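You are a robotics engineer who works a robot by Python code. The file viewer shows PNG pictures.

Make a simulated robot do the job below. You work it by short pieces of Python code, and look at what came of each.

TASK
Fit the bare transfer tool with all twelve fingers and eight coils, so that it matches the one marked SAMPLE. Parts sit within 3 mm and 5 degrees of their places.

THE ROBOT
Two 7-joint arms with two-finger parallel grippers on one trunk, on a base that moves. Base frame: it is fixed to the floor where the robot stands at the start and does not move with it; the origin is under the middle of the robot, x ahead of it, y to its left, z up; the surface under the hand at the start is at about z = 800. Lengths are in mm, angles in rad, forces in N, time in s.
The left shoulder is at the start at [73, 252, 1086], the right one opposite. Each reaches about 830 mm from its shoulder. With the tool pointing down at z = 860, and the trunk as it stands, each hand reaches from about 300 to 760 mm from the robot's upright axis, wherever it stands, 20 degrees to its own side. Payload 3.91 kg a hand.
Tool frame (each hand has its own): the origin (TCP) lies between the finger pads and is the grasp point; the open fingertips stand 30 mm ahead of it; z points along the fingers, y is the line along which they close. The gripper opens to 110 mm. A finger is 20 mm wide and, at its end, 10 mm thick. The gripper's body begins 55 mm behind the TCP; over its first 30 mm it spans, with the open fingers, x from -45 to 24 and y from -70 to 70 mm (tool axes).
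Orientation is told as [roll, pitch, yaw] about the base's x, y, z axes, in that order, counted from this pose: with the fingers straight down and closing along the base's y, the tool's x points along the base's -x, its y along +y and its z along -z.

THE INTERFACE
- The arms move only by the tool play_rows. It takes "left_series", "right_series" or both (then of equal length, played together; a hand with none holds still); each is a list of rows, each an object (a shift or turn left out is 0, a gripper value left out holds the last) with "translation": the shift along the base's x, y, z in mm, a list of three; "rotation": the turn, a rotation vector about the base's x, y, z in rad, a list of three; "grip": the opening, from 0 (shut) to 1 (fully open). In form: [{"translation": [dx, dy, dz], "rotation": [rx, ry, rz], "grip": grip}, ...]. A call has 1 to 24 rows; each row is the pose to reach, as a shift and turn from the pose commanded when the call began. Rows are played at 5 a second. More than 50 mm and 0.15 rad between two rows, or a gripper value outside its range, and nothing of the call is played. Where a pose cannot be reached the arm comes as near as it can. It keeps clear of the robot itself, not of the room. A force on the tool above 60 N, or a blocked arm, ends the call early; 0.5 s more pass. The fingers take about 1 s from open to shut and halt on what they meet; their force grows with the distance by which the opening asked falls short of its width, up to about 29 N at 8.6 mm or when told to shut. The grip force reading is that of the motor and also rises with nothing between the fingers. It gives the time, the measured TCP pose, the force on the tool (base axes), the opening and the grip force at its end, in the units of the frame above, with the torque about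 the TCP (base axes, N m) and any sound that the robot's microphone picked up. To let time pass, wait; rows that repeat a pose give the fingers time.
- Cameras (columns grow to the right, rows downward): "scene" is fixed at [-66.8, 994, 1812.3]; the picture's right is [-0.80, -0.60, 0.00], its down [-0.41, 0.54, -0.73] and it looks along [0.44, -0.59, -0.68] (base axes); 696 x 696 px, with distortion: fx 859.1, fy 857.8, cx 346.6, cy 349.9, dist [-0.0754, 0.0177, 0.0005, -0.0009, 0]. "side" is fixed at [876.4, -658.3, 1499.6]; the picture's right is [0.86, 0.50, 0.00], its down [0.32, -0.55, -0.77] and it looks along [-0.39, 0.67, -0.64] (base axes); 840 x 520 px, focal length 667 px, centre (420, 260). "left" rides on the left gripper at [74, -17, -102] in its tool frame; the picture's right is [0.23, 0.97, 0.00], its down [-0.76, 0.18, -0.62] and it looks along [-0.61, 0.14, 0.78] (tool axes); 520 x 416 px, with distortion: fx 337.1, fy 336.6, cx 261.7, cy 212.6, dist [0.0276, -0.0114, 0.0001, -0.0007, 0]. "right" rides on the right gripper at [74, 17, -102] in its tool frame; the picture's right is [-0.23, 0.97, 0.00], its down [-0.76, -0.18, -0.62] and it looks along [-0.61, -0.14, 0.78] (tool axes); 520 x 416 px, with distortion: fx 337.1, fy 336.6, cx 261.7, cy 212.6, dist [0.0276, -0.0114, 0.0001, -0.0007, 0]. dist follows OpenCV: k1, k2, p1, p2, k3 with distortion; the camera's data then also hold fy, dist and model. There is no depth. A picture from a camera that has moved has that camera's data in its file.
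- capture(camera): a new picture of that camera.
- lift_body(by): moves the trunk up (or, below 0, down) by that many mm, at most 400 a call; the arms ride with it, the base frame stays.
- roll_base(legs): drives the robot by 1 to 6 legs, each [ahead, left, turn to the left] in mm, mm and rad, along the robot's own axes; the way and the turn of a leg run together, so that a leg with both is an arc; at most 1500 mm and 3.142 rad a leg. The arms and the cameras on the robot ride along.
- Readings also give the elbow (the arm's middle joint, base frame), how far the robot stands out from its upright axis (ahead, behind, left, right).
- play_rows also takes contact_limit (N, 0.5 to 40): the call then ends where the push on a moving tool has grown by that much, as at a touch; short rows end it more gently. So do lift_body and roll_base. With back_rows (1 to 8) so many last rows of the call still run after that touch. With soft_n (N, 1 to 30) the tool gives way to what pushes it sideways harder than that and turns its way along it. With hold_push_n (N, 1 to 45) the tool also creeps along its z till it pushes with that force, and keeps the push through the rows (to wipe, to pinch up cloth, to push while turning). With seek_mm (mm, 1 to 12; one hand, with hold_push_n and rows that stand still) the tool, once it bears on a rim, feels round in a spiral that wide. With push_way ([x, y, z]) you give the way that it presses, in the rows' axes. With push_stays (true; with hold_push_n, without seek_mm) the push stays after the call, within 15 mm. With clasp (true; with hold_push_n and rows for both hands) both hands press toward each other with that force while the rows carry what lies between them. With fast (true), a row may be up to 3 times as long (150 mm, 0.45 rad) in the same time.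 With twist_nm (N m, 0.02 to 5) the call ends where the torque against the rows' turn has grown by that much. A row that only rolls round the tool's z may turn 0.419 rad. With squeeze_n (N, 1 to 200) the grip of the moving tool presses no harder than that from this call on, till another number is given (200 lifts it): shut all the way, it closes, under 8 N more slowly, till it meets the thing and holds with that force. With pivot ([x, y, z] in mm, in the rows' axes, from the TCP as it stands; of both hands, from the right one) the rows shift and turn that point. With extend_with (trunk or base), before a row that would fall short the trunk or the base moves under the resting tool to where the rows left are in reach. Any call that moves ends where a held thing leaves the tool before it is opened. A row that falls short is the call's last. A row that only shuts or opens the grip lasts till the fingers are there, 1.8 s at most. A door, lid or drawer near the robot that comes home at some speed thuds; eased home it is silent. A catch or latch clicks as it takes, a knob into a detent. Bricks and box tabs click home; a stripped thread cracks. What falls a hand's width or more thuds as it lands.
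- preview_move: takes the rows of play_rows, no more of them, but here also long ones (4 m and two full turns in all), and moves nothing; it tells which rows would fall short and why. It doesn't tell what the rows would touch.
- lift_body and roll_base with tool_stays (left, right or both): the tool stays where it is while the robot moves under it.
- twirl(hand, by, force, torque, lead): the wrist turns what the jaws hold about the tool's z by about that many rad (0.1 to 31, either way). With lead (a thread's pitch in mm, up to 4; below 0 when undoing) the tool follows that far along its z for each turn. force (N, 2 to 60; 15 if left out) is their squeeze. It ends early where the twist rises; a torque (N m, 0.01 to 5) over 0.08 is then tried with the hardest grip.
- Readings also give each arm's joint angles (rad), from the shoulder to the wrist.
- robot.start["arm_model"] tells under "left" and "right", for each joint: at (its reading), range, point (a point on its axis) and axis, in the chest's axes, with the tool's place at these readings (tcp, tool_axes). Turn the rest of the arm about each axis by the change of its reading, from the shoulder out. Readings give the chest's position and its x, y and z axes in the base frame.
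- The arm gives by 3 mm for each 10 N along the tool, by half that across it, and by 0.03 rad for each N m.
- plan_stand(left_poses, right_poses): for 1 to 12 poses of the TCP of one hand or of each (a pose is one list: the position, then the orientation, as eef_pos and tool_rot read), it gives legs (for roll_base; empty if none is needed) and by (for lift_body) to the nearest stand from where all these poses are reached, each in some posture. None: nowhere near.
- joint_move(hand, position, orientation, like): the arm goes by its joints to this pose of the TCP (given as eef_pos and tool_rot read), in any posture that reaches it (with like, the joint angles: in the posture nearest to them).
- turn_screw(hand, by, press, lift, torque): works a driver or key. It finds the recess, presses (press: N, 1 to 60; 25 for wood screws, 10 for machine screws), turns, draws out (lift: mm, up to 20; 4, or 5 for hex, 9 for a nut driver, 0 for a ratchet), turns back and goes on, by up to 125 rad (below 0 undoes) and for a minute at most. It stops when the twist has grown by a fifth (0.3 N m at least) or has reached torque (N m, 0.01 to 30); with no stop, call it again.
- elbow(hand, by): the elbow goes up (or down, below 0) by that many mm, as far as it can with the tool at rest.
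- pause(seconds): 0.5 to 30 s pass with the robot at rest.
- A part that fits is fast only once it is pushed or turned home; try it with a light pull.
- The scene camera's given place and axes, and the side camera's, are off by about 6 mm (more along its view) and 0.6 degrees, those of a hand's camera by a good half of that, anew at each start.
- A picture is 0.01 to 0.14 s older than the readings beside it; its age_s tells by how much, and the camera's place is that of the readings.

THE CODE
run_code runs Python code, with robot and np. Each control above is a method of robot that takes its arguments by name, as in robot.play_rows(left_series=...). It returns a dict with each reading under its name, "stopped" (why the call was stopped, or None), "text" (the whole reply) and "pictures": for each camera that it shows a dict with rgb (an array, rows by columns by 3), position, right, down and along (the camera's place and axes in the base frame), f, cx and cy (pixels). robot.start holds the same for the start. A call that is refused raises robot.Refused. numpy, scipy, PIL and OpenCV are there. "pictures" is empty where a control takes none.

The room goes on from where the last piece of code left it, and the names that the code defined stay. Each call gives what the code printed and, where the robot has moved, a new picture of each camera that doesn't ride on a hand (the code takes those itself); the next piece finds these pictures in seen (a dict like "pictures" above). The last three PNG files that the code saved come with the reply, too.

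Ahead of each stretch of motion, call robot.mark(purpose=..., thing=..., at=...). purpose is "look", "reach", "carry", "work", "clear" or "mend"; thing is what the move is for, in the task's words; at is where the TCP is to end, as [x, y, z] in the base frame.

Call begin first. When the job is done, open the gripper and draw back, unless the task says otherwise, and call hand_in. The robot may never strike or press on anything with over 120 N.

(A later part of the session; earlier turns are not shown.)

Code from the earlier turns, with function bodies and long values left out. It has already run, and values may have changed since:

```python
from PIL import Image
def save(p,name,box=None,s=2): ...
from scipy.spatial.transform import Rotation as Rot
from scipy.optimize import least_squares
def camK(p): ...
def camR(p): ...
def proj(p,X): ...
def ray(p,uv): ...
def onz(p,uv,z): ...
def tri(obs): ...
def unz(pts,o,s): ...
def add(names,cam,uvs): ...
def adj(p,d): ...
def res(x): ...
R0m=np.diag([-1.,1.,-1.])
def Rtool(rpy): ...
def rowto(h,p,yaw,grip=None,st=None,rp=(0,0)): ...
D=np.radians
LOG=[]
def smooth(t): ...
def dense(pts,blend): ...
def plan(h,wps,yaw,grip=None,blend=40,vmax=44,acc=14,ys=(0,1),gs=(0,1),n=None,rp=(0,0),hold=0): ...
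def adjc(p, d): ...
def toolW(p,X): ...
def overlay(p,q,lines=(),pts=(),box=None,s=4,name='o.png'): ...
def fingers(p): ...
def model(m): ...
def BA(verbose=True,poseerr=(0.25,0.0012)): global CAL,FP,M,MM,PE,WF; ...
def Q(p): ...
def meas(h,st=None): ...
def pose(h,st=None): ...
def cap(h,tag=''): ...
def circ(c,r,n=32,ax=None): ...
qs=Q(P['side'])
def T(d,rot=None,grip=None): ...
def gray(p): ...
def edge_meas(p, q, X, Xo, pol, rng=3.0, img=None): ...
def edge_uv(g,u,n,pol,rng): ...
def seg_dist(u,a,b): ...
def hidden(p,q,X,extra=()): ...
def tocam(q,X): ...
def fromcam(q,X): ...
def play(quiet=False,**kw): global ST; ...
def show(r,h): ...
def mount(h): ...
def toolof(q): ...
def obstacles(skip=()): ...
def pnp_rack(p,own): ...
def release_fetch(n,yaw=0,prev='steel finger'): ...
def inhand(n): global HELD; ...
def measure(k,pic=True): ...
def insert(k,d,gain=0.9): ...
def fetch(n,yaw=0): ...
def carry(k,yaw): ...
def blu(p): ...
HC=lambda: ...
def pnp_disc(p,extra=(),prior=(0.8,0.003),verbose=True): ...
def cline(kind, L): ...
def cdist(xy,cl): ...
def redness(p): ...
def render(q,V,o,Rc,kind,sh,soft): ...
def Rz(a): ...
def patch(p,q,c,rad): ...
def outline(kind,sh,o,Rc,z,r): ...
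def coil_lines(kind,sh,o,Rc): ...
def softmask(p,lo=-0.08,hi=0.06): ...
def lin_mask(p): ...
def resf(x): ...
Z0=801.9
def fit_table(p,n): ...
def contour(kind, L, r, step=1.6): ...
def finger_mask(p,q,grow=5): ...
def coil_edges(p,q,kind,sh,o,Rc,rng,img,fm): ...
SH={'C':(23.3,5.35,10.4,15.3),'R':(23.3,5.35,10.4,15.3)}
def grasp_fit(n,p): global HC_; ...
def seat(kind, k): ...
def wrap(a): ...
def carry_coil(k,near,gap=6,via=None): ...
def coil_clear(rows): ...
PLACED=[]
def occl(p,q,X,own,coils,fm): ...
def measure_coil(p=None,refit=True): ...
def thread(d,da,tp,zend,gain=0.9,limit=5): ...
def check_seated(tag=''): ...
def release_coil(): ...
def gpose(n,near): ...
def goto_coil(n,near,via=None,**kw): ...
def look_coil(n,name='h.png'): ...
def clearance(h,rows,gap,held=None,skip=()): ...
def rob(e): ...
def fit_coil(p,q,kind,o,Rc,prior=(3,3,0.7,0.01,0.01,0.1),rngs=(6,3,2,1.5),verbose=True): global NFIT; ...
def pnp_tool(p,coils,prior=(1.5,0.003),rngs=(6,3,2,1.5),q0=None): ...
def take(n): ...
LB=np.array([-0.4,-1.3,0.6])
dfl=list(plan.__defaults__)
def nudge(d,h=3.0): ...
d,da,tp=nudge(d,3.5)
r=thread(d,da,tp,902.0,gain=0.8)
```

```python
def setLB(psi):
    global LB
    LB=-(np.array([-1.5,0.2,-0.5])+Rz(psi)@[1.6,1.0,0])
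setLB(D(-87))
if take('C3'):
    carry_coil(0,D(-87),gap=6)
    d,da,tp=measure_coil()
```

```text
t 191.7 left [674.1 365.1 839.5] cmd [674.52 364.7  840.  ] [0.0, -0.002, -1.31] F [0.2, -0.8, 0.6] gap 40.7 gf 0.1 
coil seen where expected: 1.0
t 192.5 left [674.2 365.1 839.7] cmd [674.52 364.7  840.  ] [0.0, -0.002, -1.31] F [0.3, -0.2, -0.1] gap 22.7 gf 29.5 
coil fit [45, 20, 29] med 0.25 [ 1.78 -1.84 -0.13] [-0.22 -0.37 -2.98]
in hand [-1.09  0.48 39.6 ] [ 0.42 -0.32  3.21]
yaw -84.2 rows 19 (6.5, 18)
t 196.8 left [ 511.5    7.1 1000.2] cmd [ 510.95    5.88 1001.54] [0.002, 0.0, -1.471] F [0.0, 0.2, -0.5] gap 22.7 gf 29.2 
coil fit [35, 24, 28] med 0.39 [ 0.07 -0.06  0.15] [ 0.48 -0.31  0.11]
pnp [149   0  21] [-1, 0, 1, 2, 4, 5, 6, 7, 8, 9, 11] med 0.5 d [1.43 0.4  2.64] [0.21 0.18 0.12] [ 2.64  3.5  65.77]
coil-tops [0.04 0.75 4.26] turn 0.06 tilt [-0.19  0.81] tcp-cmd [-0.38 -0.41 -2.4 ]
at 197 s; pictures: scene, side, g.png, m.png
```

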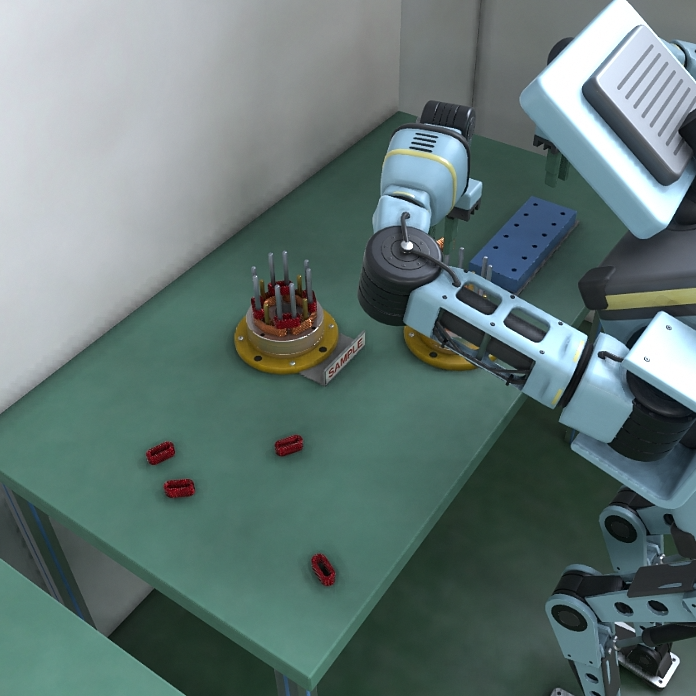

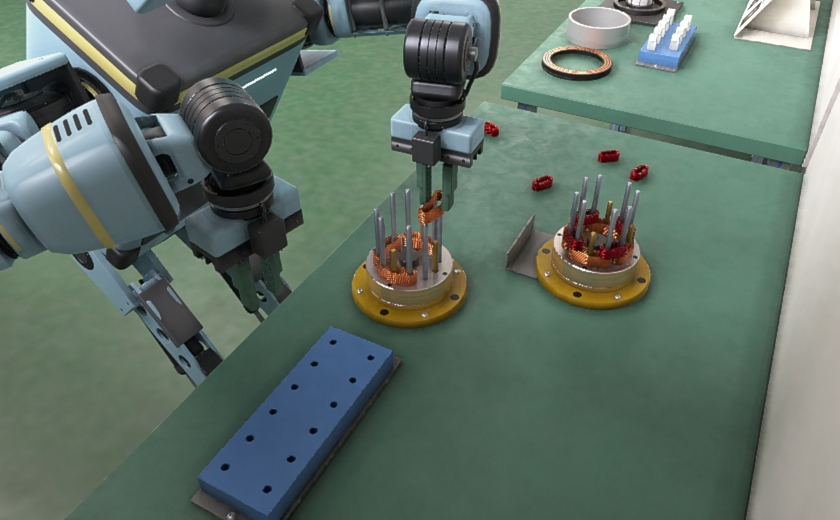

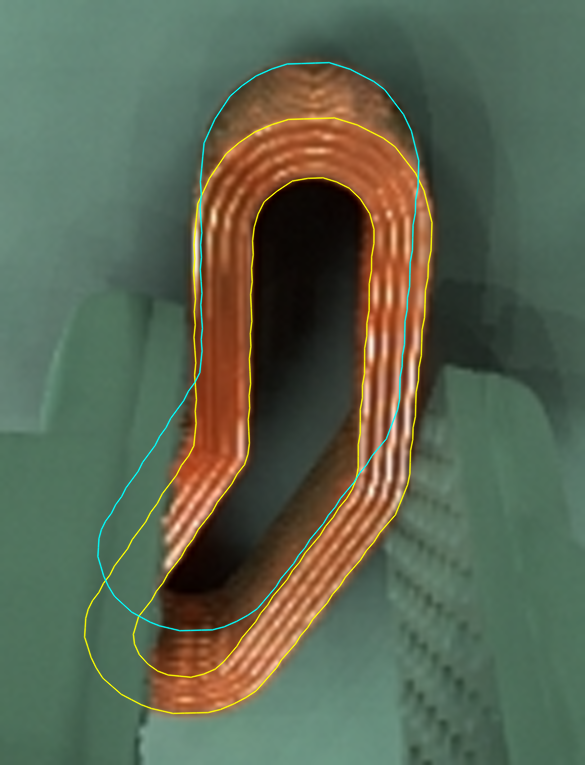

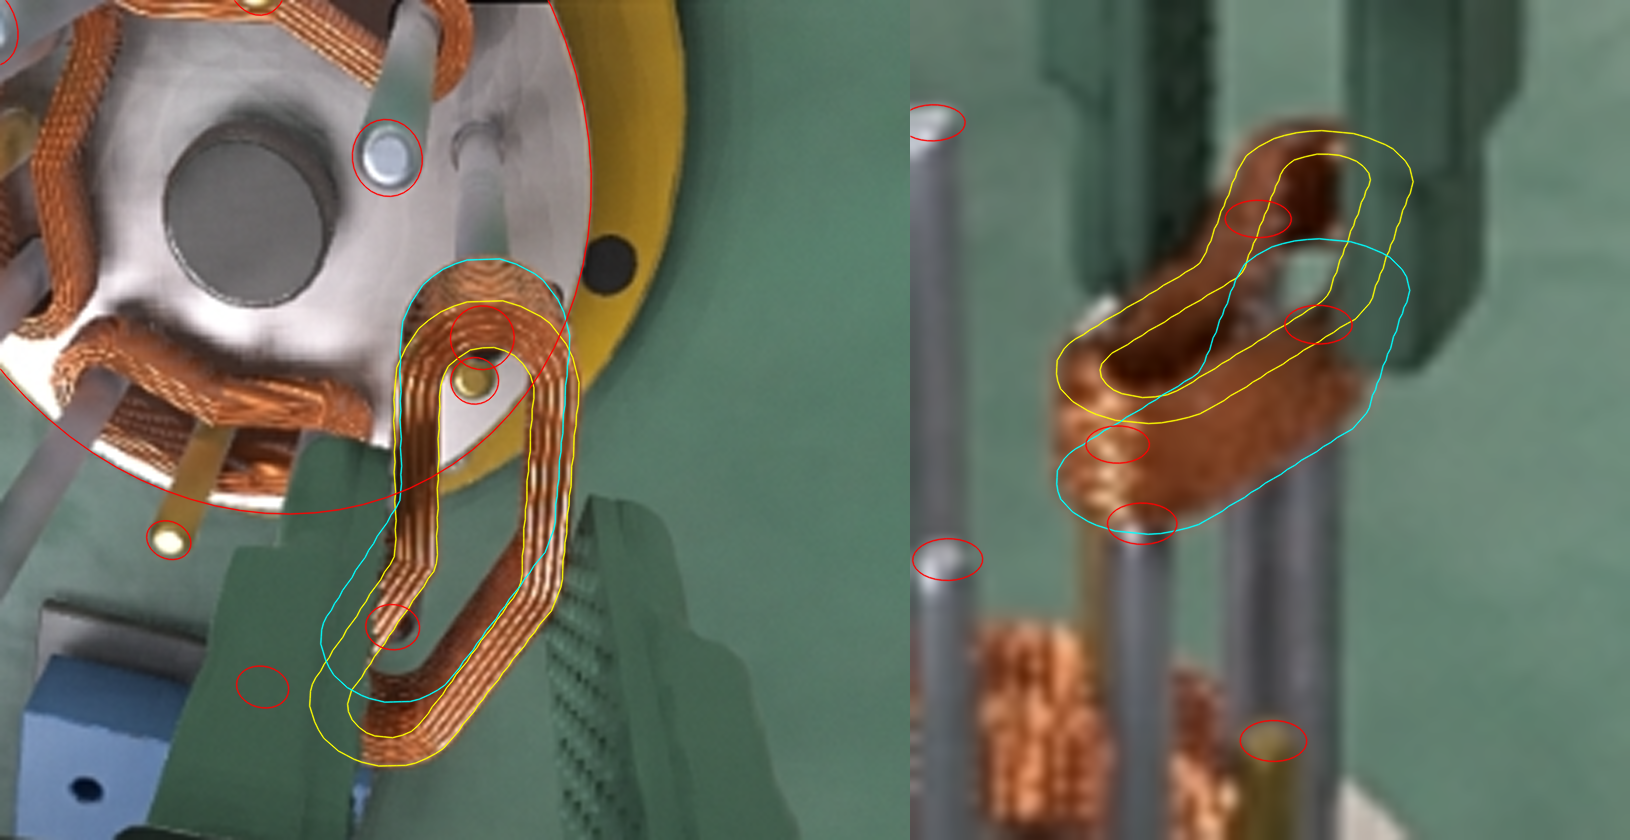

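```python
r=thread(d+[0,0.3,0.7],da,tp+[0,0,0.9],902.0)
if not r['stopped']:
    release_coil()
    sft=goto_coil('R0',D(-119))
    ps=cap('side');L=sum([coil_lines(k,SH[k],o,R) for k,o,R in PLACED],[])
    a=overlay(ps,qs,L,box=(360,220,460,295),s=9,name=None);b=overlay(ps,qs,[],box=(360,220,460,295),s=9,name=None);Image.fromarray(np.vstack([a,b])).save('a.png')
else:
    save(cap('left'),'a.png')
```

```text
t 201.7 left [511.1   6.3 904. ] cmd [510.91   4.94 903.5 ] [0.002, 0.0, -1.471] F [-0.1, -0.1, -1.2] gap 22.7 gf 29.0 
t 202.3 left [511.2   6.3 904. ] cmd [510.91   4.94 903.5 ] [0.002, 0.0, -1.471] F [-0.1, -0.6, -0.1] gap 40.7 gf 0.1 
yaw -119.4 19 (13.9, 1, 'row', 0, 'box', 4)
t 206.6 left [532.8 374.  881.9] cmd [533.04 373.   882.  ] [0.002, -0.006, -2.08] F [-0.4, -0.4, 0.3] gap 40.7 gf 0.1 
coil fit [49, 36, 27] med 0.18 [-0.23 -0.13 -1.19] [0.07 0.01 0.14]
R0 [534.06 374.91] -119.4 shift [1.02 1.91 0.08]
at 207 s; pictures: scene, side, s.png, h.png, a.png
```

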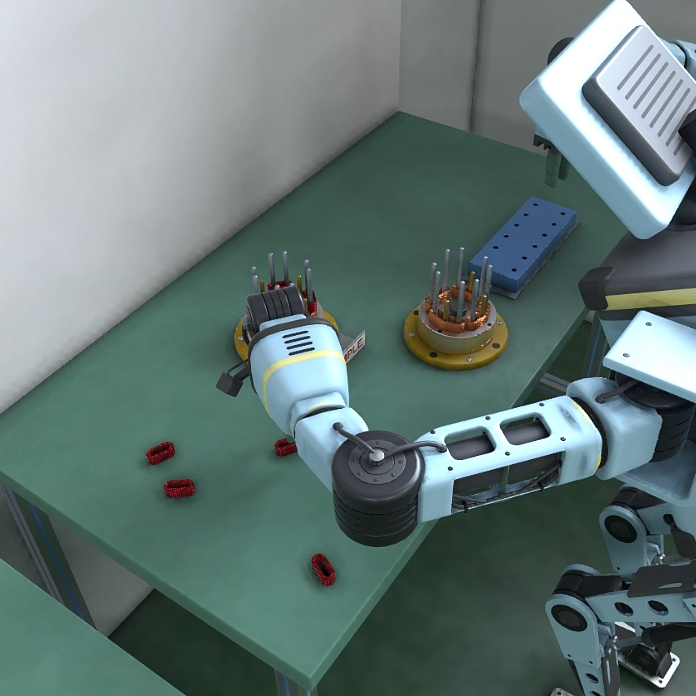

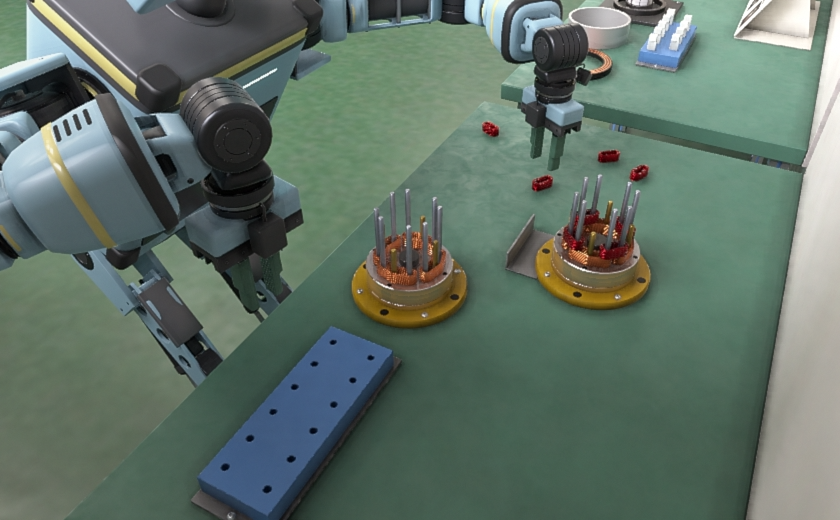

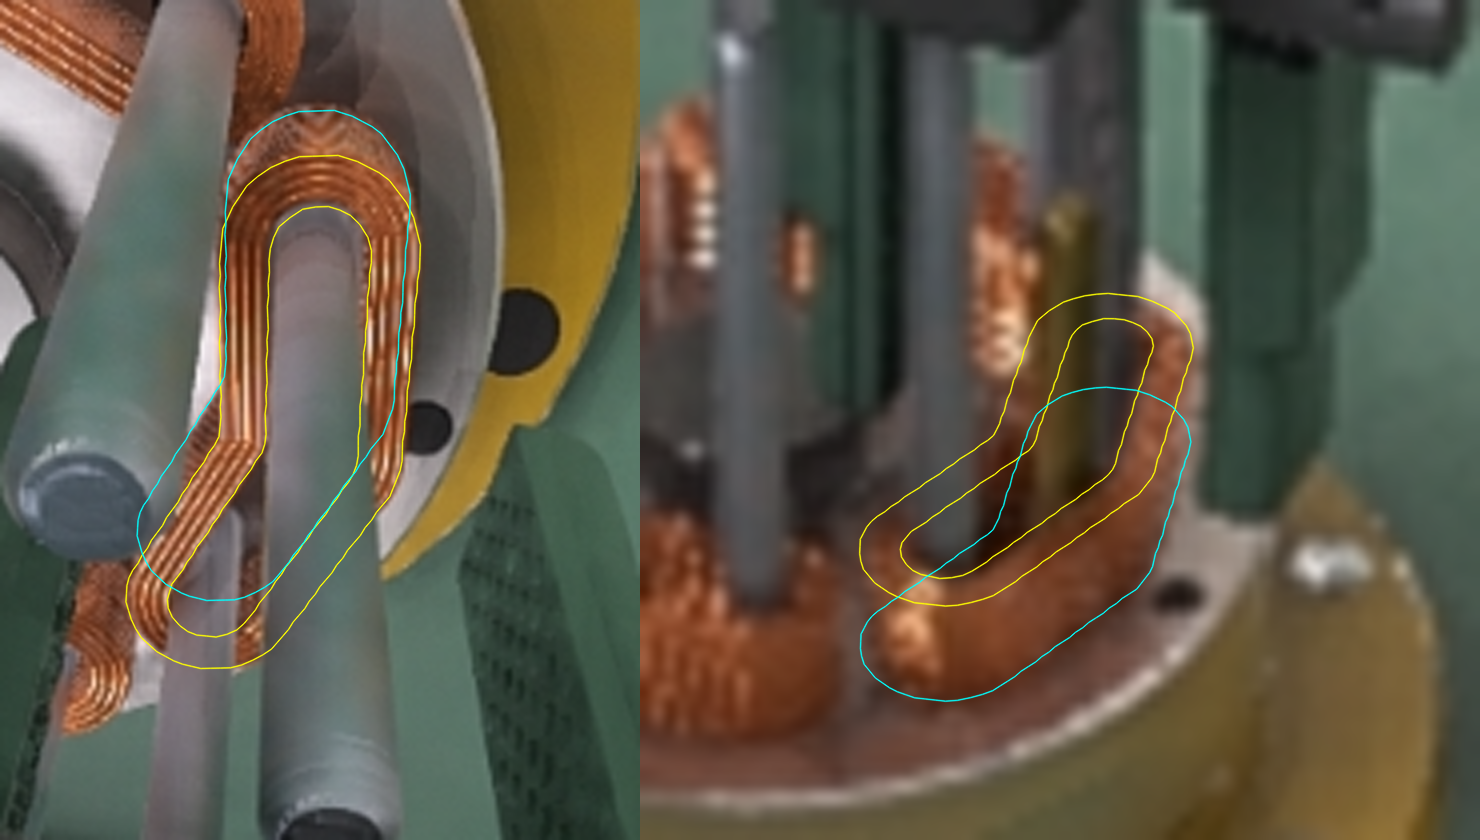

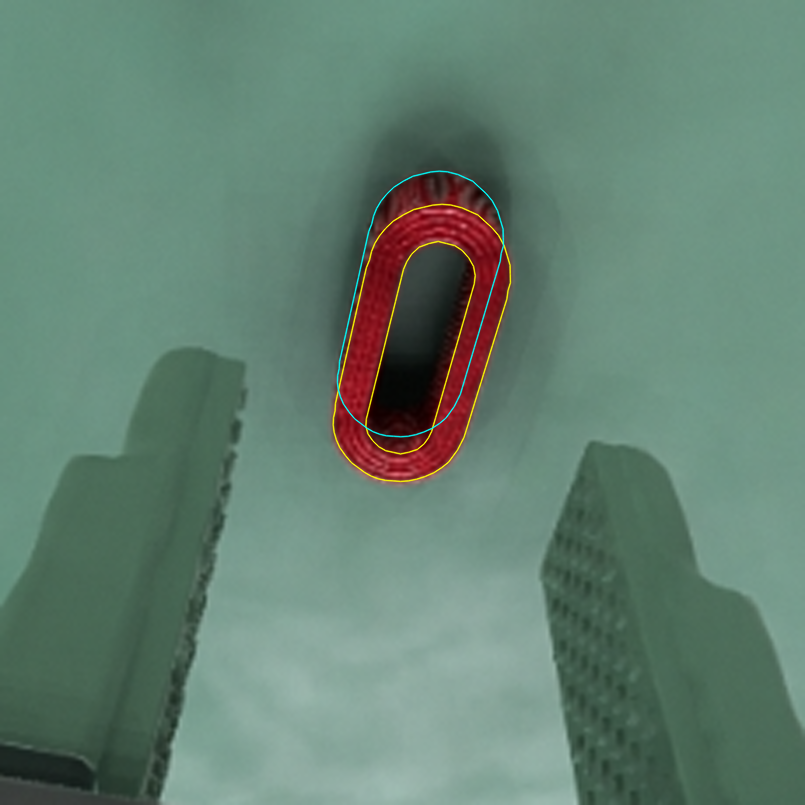

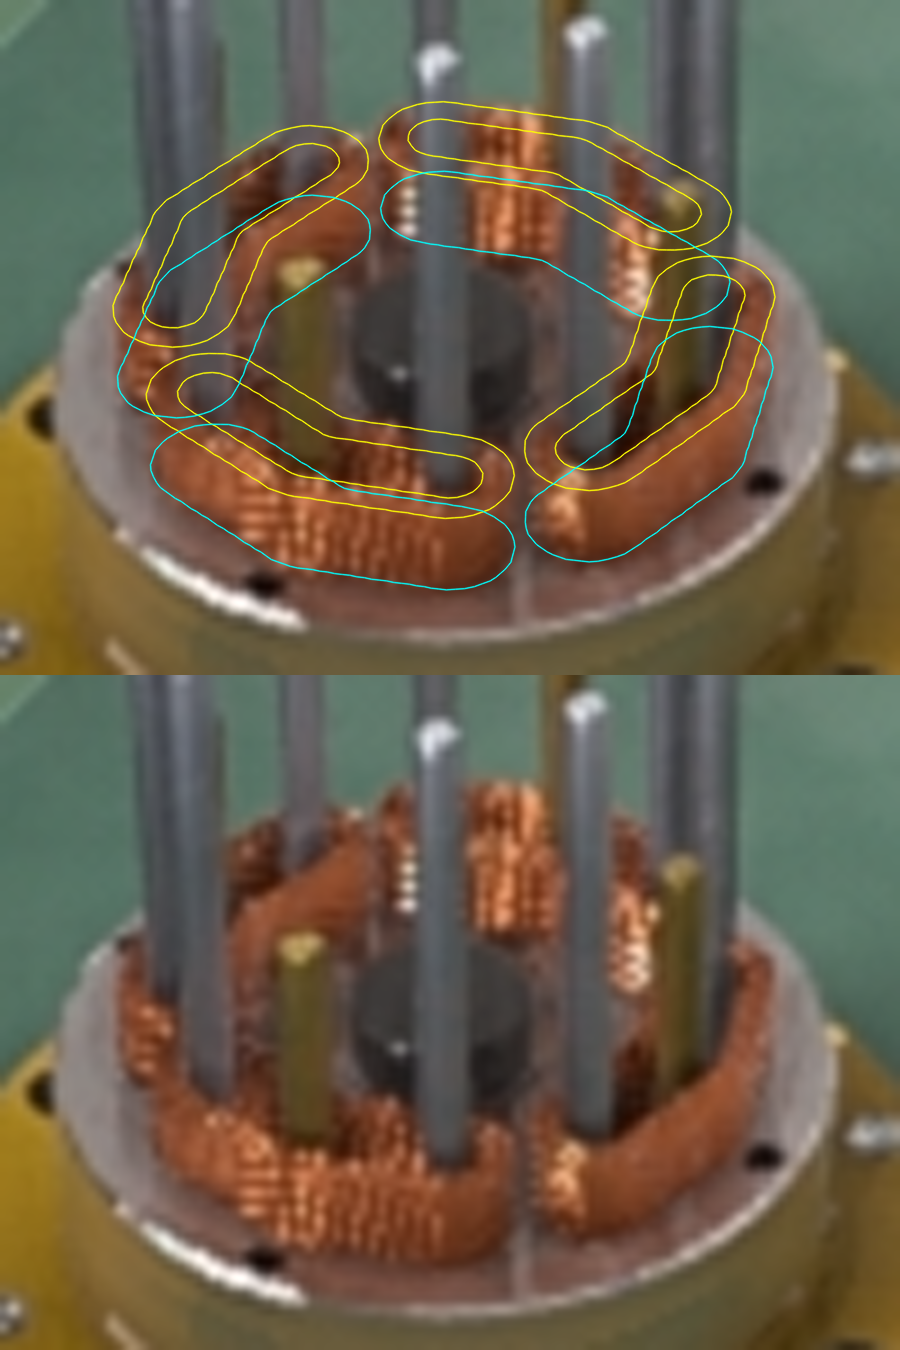

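```python
setLB(D(-132))
if take('R0'):
    carry_coil(10,D(-132),gap=6.5)
    d,da,tp=measure_coil()
```

```text
t 207.8 left [535.2 376.5 835.5] cmd [534.06 374.91 837.  ] [0.004, -0.006, -2.08] F [-0.3, 0.1, 1.1] gap 40.7 gf 0.1 
coil seen where expected: 1.0
t 208.6 left [535.1 376.5 835.6] cmd [534.06 374.91 837.  ] [0.004, -0.006, -2.08] F [0.1, -0.3, -0.3] gap 19.9 gf 29.0 
coil fit [16, 16, 10] med 0.24 [ 1.15 -1.89 -0.29] [ 0.2   0.06 -9.39]
in hand [-0.76  0.82 35.03] [0.1  0.35 9.6 ]
yaw -122.8 rows 20 (7.0, 19)
t 212.9 left [497.7 -24.1 998.9] cmd [499.8  -25.11 997.47] [0.001, -0.004, -2.144] F [0.4, 0.2, -0.1] gap 19.9 gf 28.6 
coil fit [17, 15, 15] med 0.74 [-0.12 -0.23 -0.02] [ 0.35 -0.04 -0.76]
pnp [131  22  23] [-1, 0, 1, 4, 5, 6, 7, 10] med 0.5 d [1.53 0.13 1.94] [ 0.2  -0.12  0.05] [ 2.72  3.61 65.79]
coil-tops [-0.86  0.73  6.78] turn -0.76 tilt [-0.33  0.37] tcp-cmd [-2.58 -0.9  -0.21]
at 213 s; pictures: scene, side, g.png, m.png
```

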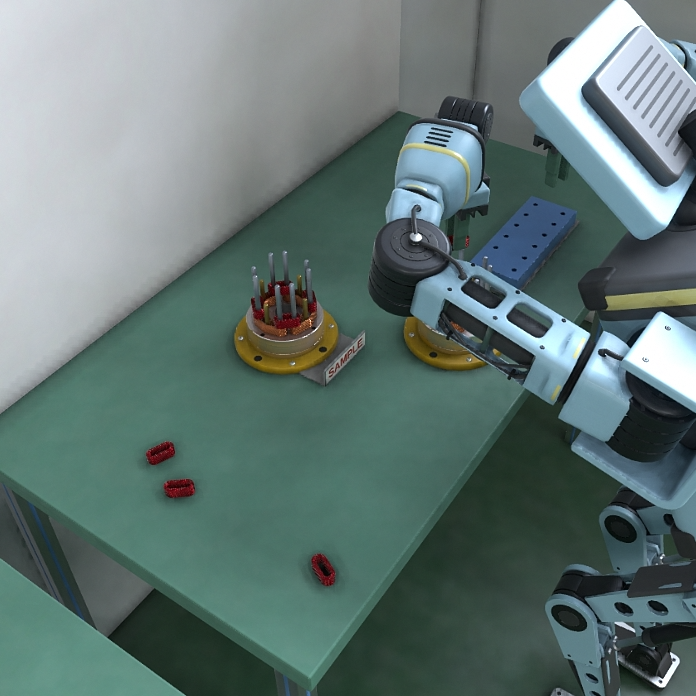

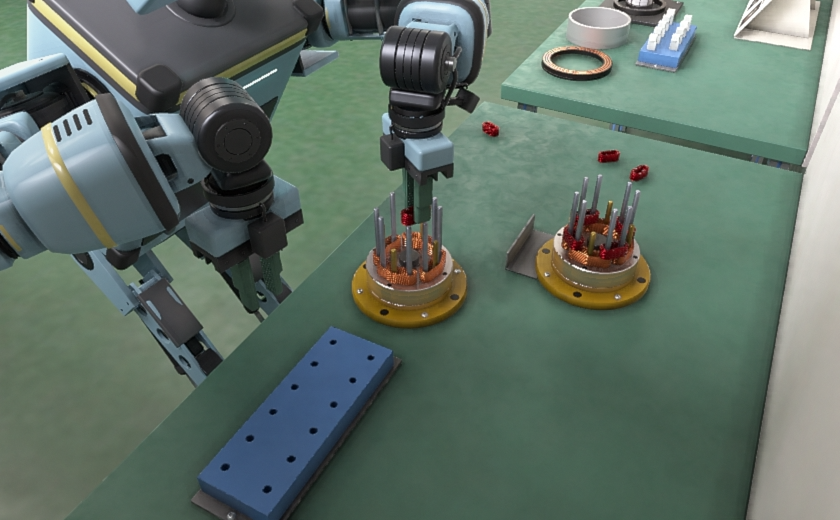

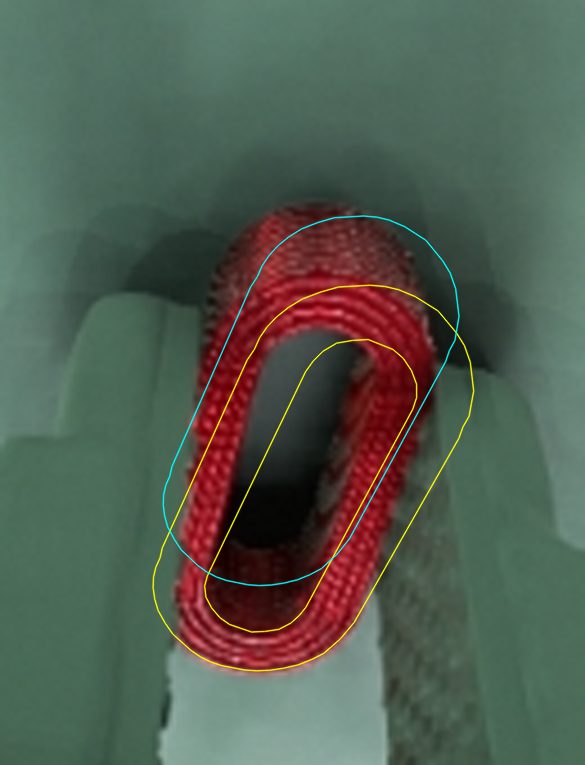

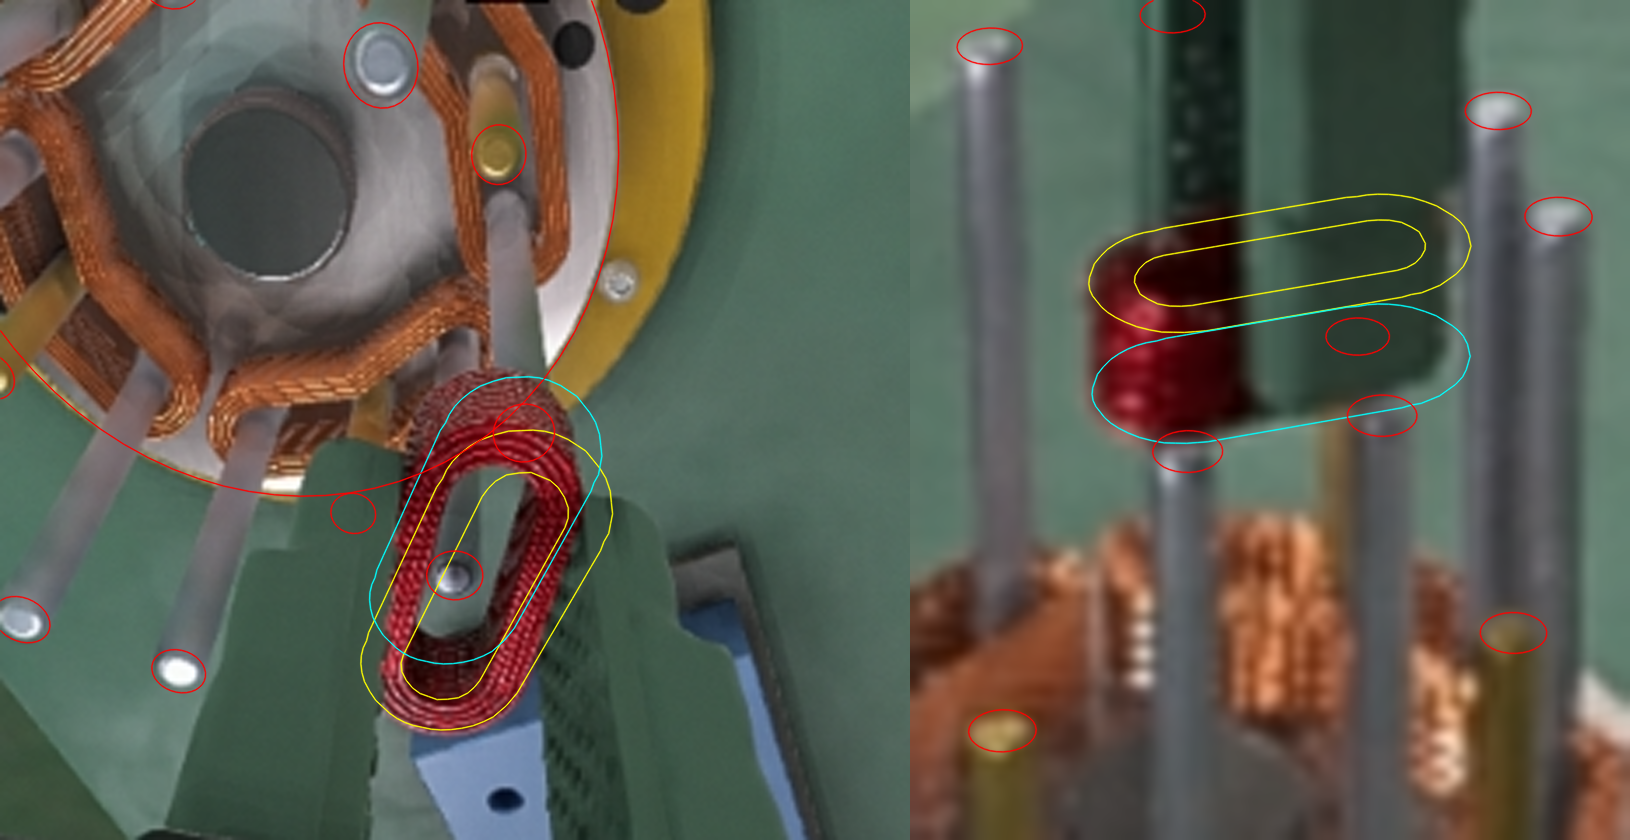

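```python
def sil_fit(p,q,kind,o,Rc):
    U,V=patch(p,q,o+[0,0,8],42 if kind=='C' else 32);m=lin_mask(p)[U[:,1],U[:,0]];fm=finger_mask(p,q,1)[U[:,1],U[:,0]]
    fg=np.percentile(m[m>30],40);m=np.clip((m+5)/(fg*0.5+5),0,1);ok=(fm==0)|(m>0.5)
    x=np.zeros(3)
    for soft in (1.2,0.4):
        x=least_squares(lambda x:(render(q,V[ok],o+Rc@[x[0],x[1],0],Rc@Rz(x[2]),kind,SH[kind],soft)-m[ok]),x,x_scale=[1,1,.04]).x
    return o+Rc@[x[0],x[1],0],Rc@Rz(x[2])
def grasp_fit(n,p):
    global HC_
    q=Q(p);tp,Rr=toolof(q);yaw=np.arctan2(-Rr[1,0],-Rr[0,0]);o=tp+Rr@[0,-1,0];o[2]=Z0
    o,Rc=sil_fit(p,q,n[0],o,Rz(yaw));print('silhouette',(o-tp)@Rr,np.degrees(wrap(np.arctan2(Rc[1,0],Rc[0,0])-yaw)).round(1))
    o,Rc=fit_coil(p,q,n[0],o,Rc,prior=(1.5,0.7,1.0,0.006,0.006,0.015),rngs=(2.5,2,1.5))
    HC_=dict(n=n,o=(o-tp)@Rr,R=Rr.T@Rc);print('in hand',HC_['o'],np.degrees(Rot.from_matrix(HC_['R']@R0m).as_rotvec()))
    return o,Rc
pgr=[q for q in LOG if q['tag']=='R0 gripped'][0]
o,Rc=grasp_fit('R0',pgr);HC_['k']=10
overlay(pgr,Q(pgr),coil_lines('R',SH['R'],o,Rc),box=(200,90,330,230),s=6,name='g.png')
d,da,tp=measure_coil()
```

```text
silhouette [-1.03 -0.63 34.73] 0.6
coil fit [18, 21, 24] med 0.27 [ 0.03 -0.36 -0.94] [ 0.09  0.04 -0.51]
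in hand [-1.06 -0.99 35.66] [ 0.19  0.36 -0.09]
coil fit [19, 24, 24] med 0.28 [-0.14  0.01 -0.11] [-0.1  -0.4  -0.48]
pnp [130  22  24] [-1, 0, 1, 4, 5, 6, 7, 10] med 0.51 d [1.43 0.13 2.03] [ 0.19 -0.15  0.05] [ 2.73  3.61 65.8 ]
coil-tops [-2.41  1.3   5.97] turn 9.23 tilt [0.28 0.33] tcp-cmd [-2.63 -0.92 -0.29]
at 213 s; pictures: g.png, m.png
```

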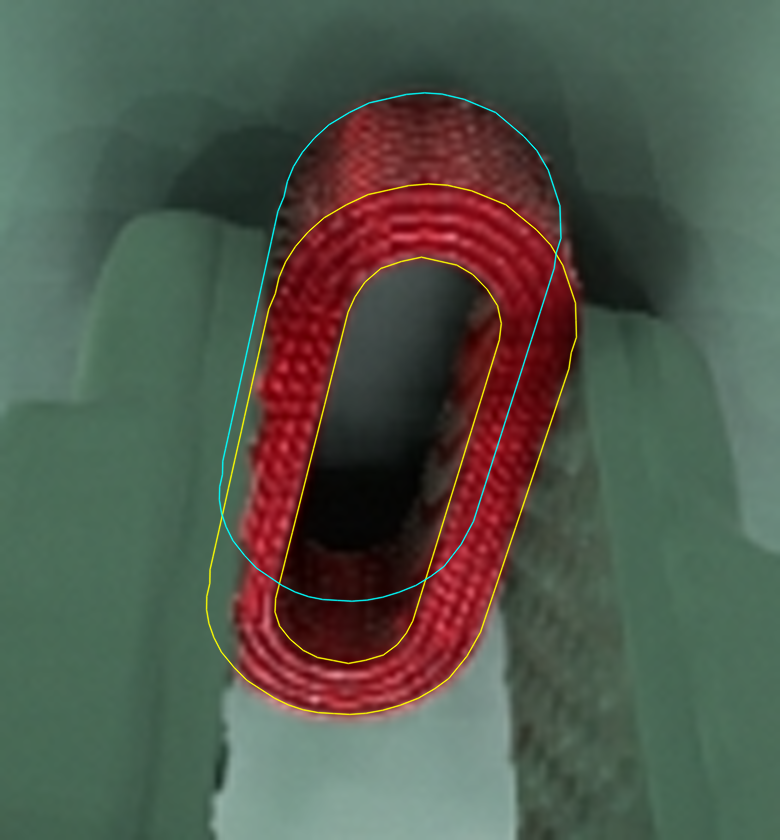

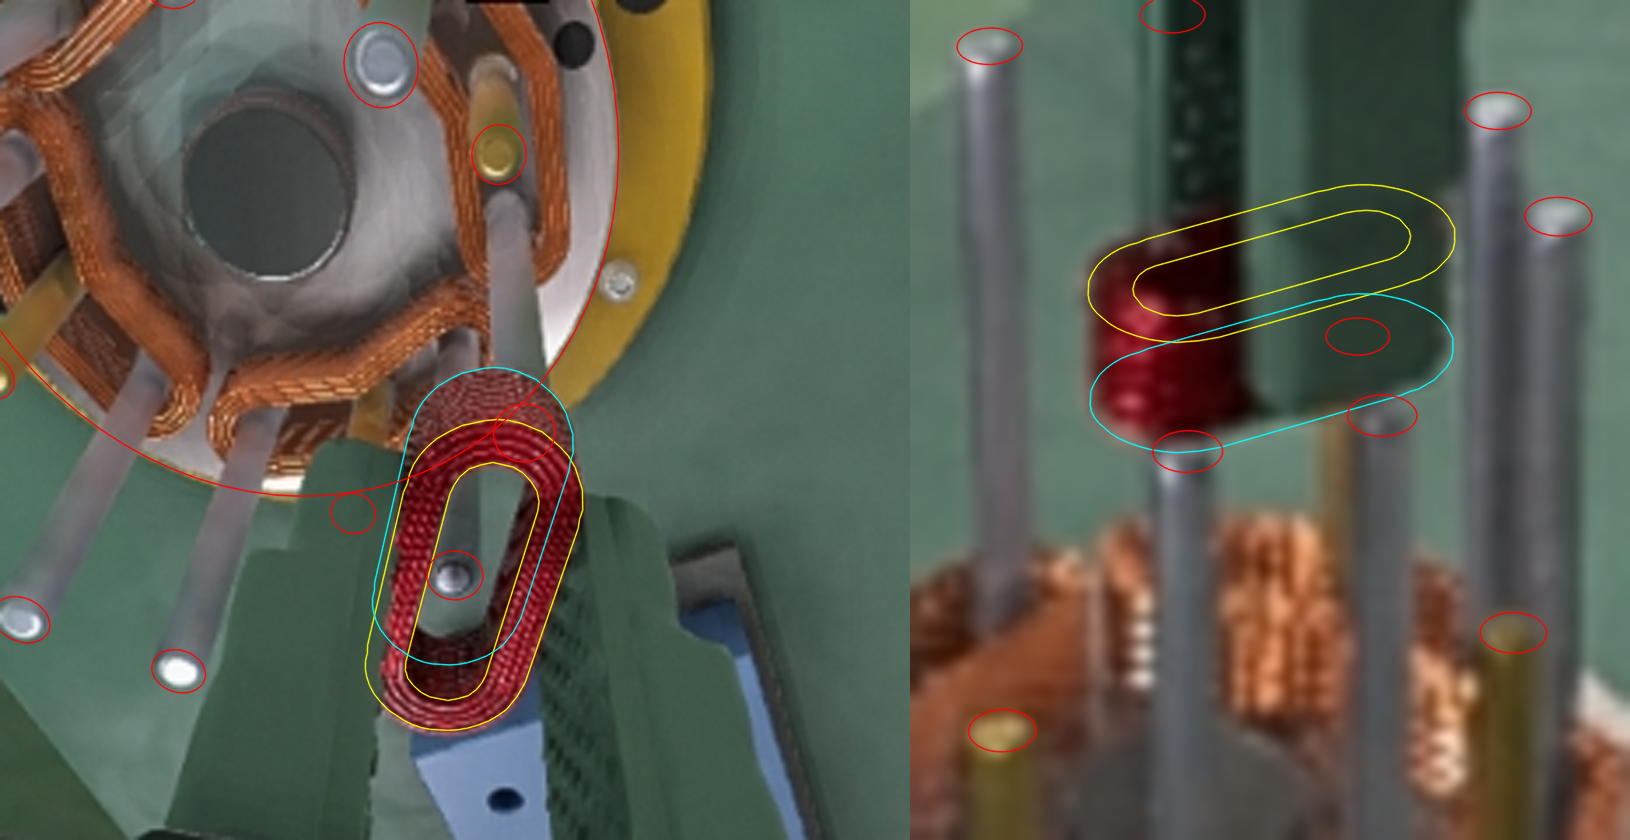

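```python
dd=d+[0.2,0.3,0.6]
play(left_series=[T((-dd[0]*f,-dd[1]*f,-2.8*f),(0,0,-da*f)) for f in (0.3,0.75,1)])
d,da,tp=measure_coil()
```

```text
t 213.8 left [501.4 -25.  996. ] cmd [502.02 -26.71 994.67] [0.006, -0.003, -2.304] F [-0.1, -0.1, -0.5] gap 19.9 gf 28.8 
coil fit [19, 24, 22] med 0.36 [-0.14 -0.04 -0.03] [ 0.27 -0.36 -0.17]
pnp [144  16  22] [-1, 0, 1, 2, 3, 4, 5, 6, 7, 10] med 0.39 d [ 1.27 -0.65  2.56] [ 0.13 -0.17  0.03] [ 2.62  3.56 65.75]
coil-tops [-0.17  0.38  3.88] turn 0.46 tilt [-0.07  0.49] tcp-cmd [-2.56 -0.5   0.34]
at 214 s; pictures: scene, side, m.png
```

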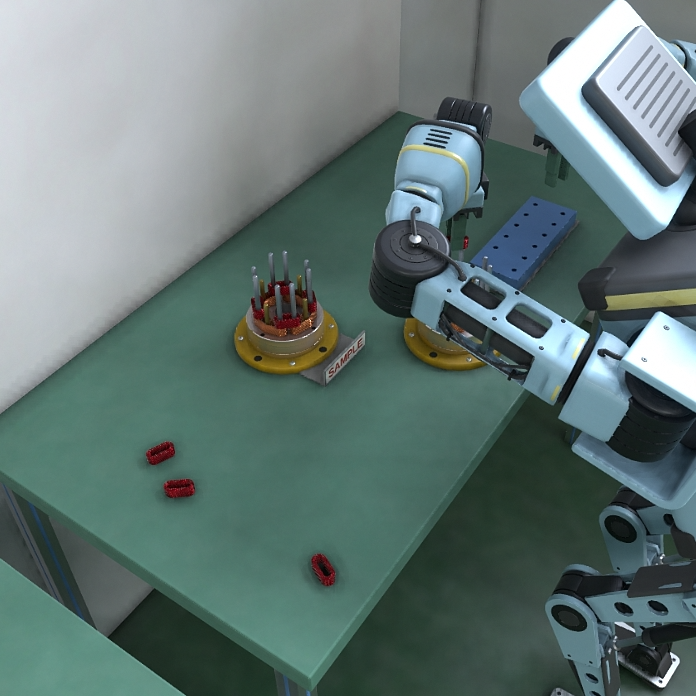

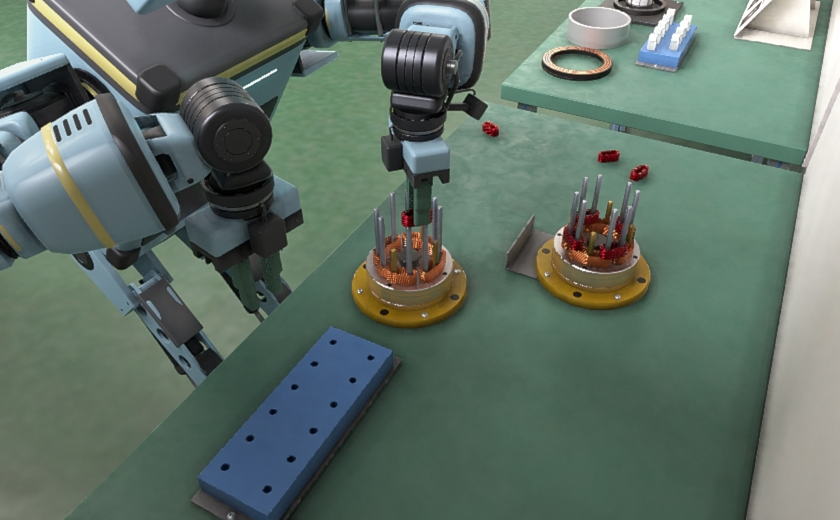

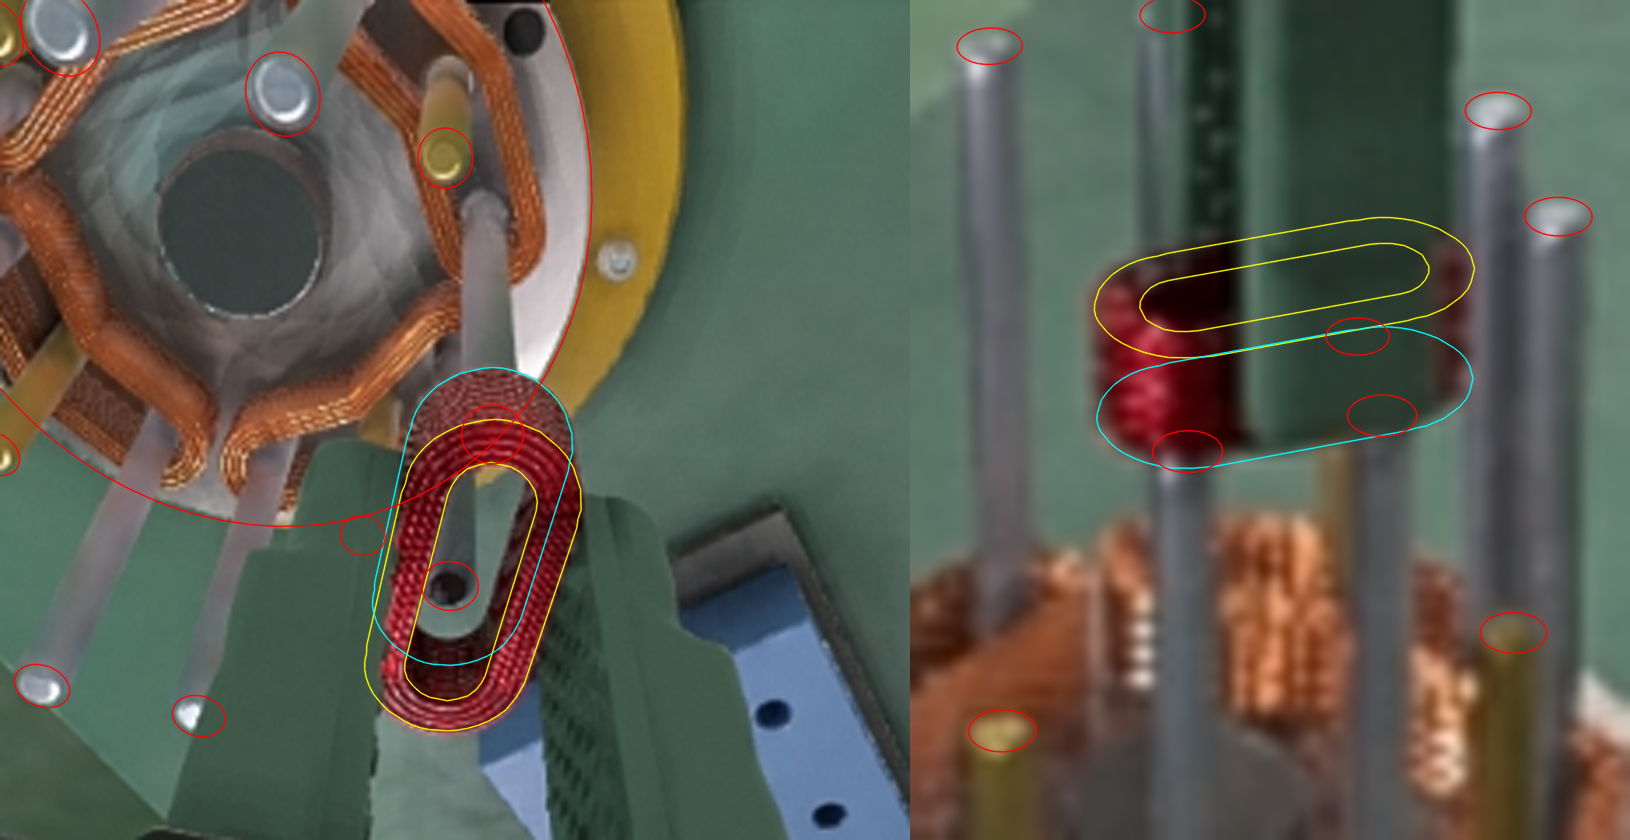

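```python
dfl=list(plan.__defaults__);dfl[2]=48.5;plan.__defaults__=tuple(dfl)
def thread_red(d,da,tp):
    r=thread(d,da,tp,870.8+HC_['o'][2]-3.0,limit=4);z=meas('left')[0][2]-HC_['o'][2];print('coil bottom at',round(z,1))
    return z<874
if thread_red(d+[0,0.3,0.5],da,tp):
    release_coil()
    sft=goto_coil('R2',D(-138))
else:
    save(cap('left'),'a.png')
```

```text
t 218.7 left [501.9 -25.4 906.2] cmd [502.17 -27.33 906.2 ] [0.006, -0.005, -2.302] F [0.6, 0.0, 1.5] gap 19.9 gf 29.4 STOP stopped in row 14 (left hand): the force on the tool changed by as much as 
coil bottom at 870.5
t 219.3 left [501.8 -25.5 906.2] cmd [502.17 -27.33 906.2 ] [0.006, -0.003, -2.302] F [0.4, -0.7, 0.7] gap 41.2 gf 0.1 
yaw -138.3 23 (14.0, 11, 'row', 0, 'box', 0)
t 224.3 left [607.5 532.4 882. ] cmd [609.45 531.33 882.  ] [-0.003, -0.001, -2.41] F [-0.5, 0.0, 0.7] gap 41.2 gf 0.1 
coil fit [49, 41, 27] med 0.21 [-0.15 -0.09 -1.42] [0.1  0.02 0.51]
R2 [609.94 532.04] -138.6 shift [ 0.49  0.7  -0.26]
at 224 s; pictures: scene, side, s.png, h.png
```

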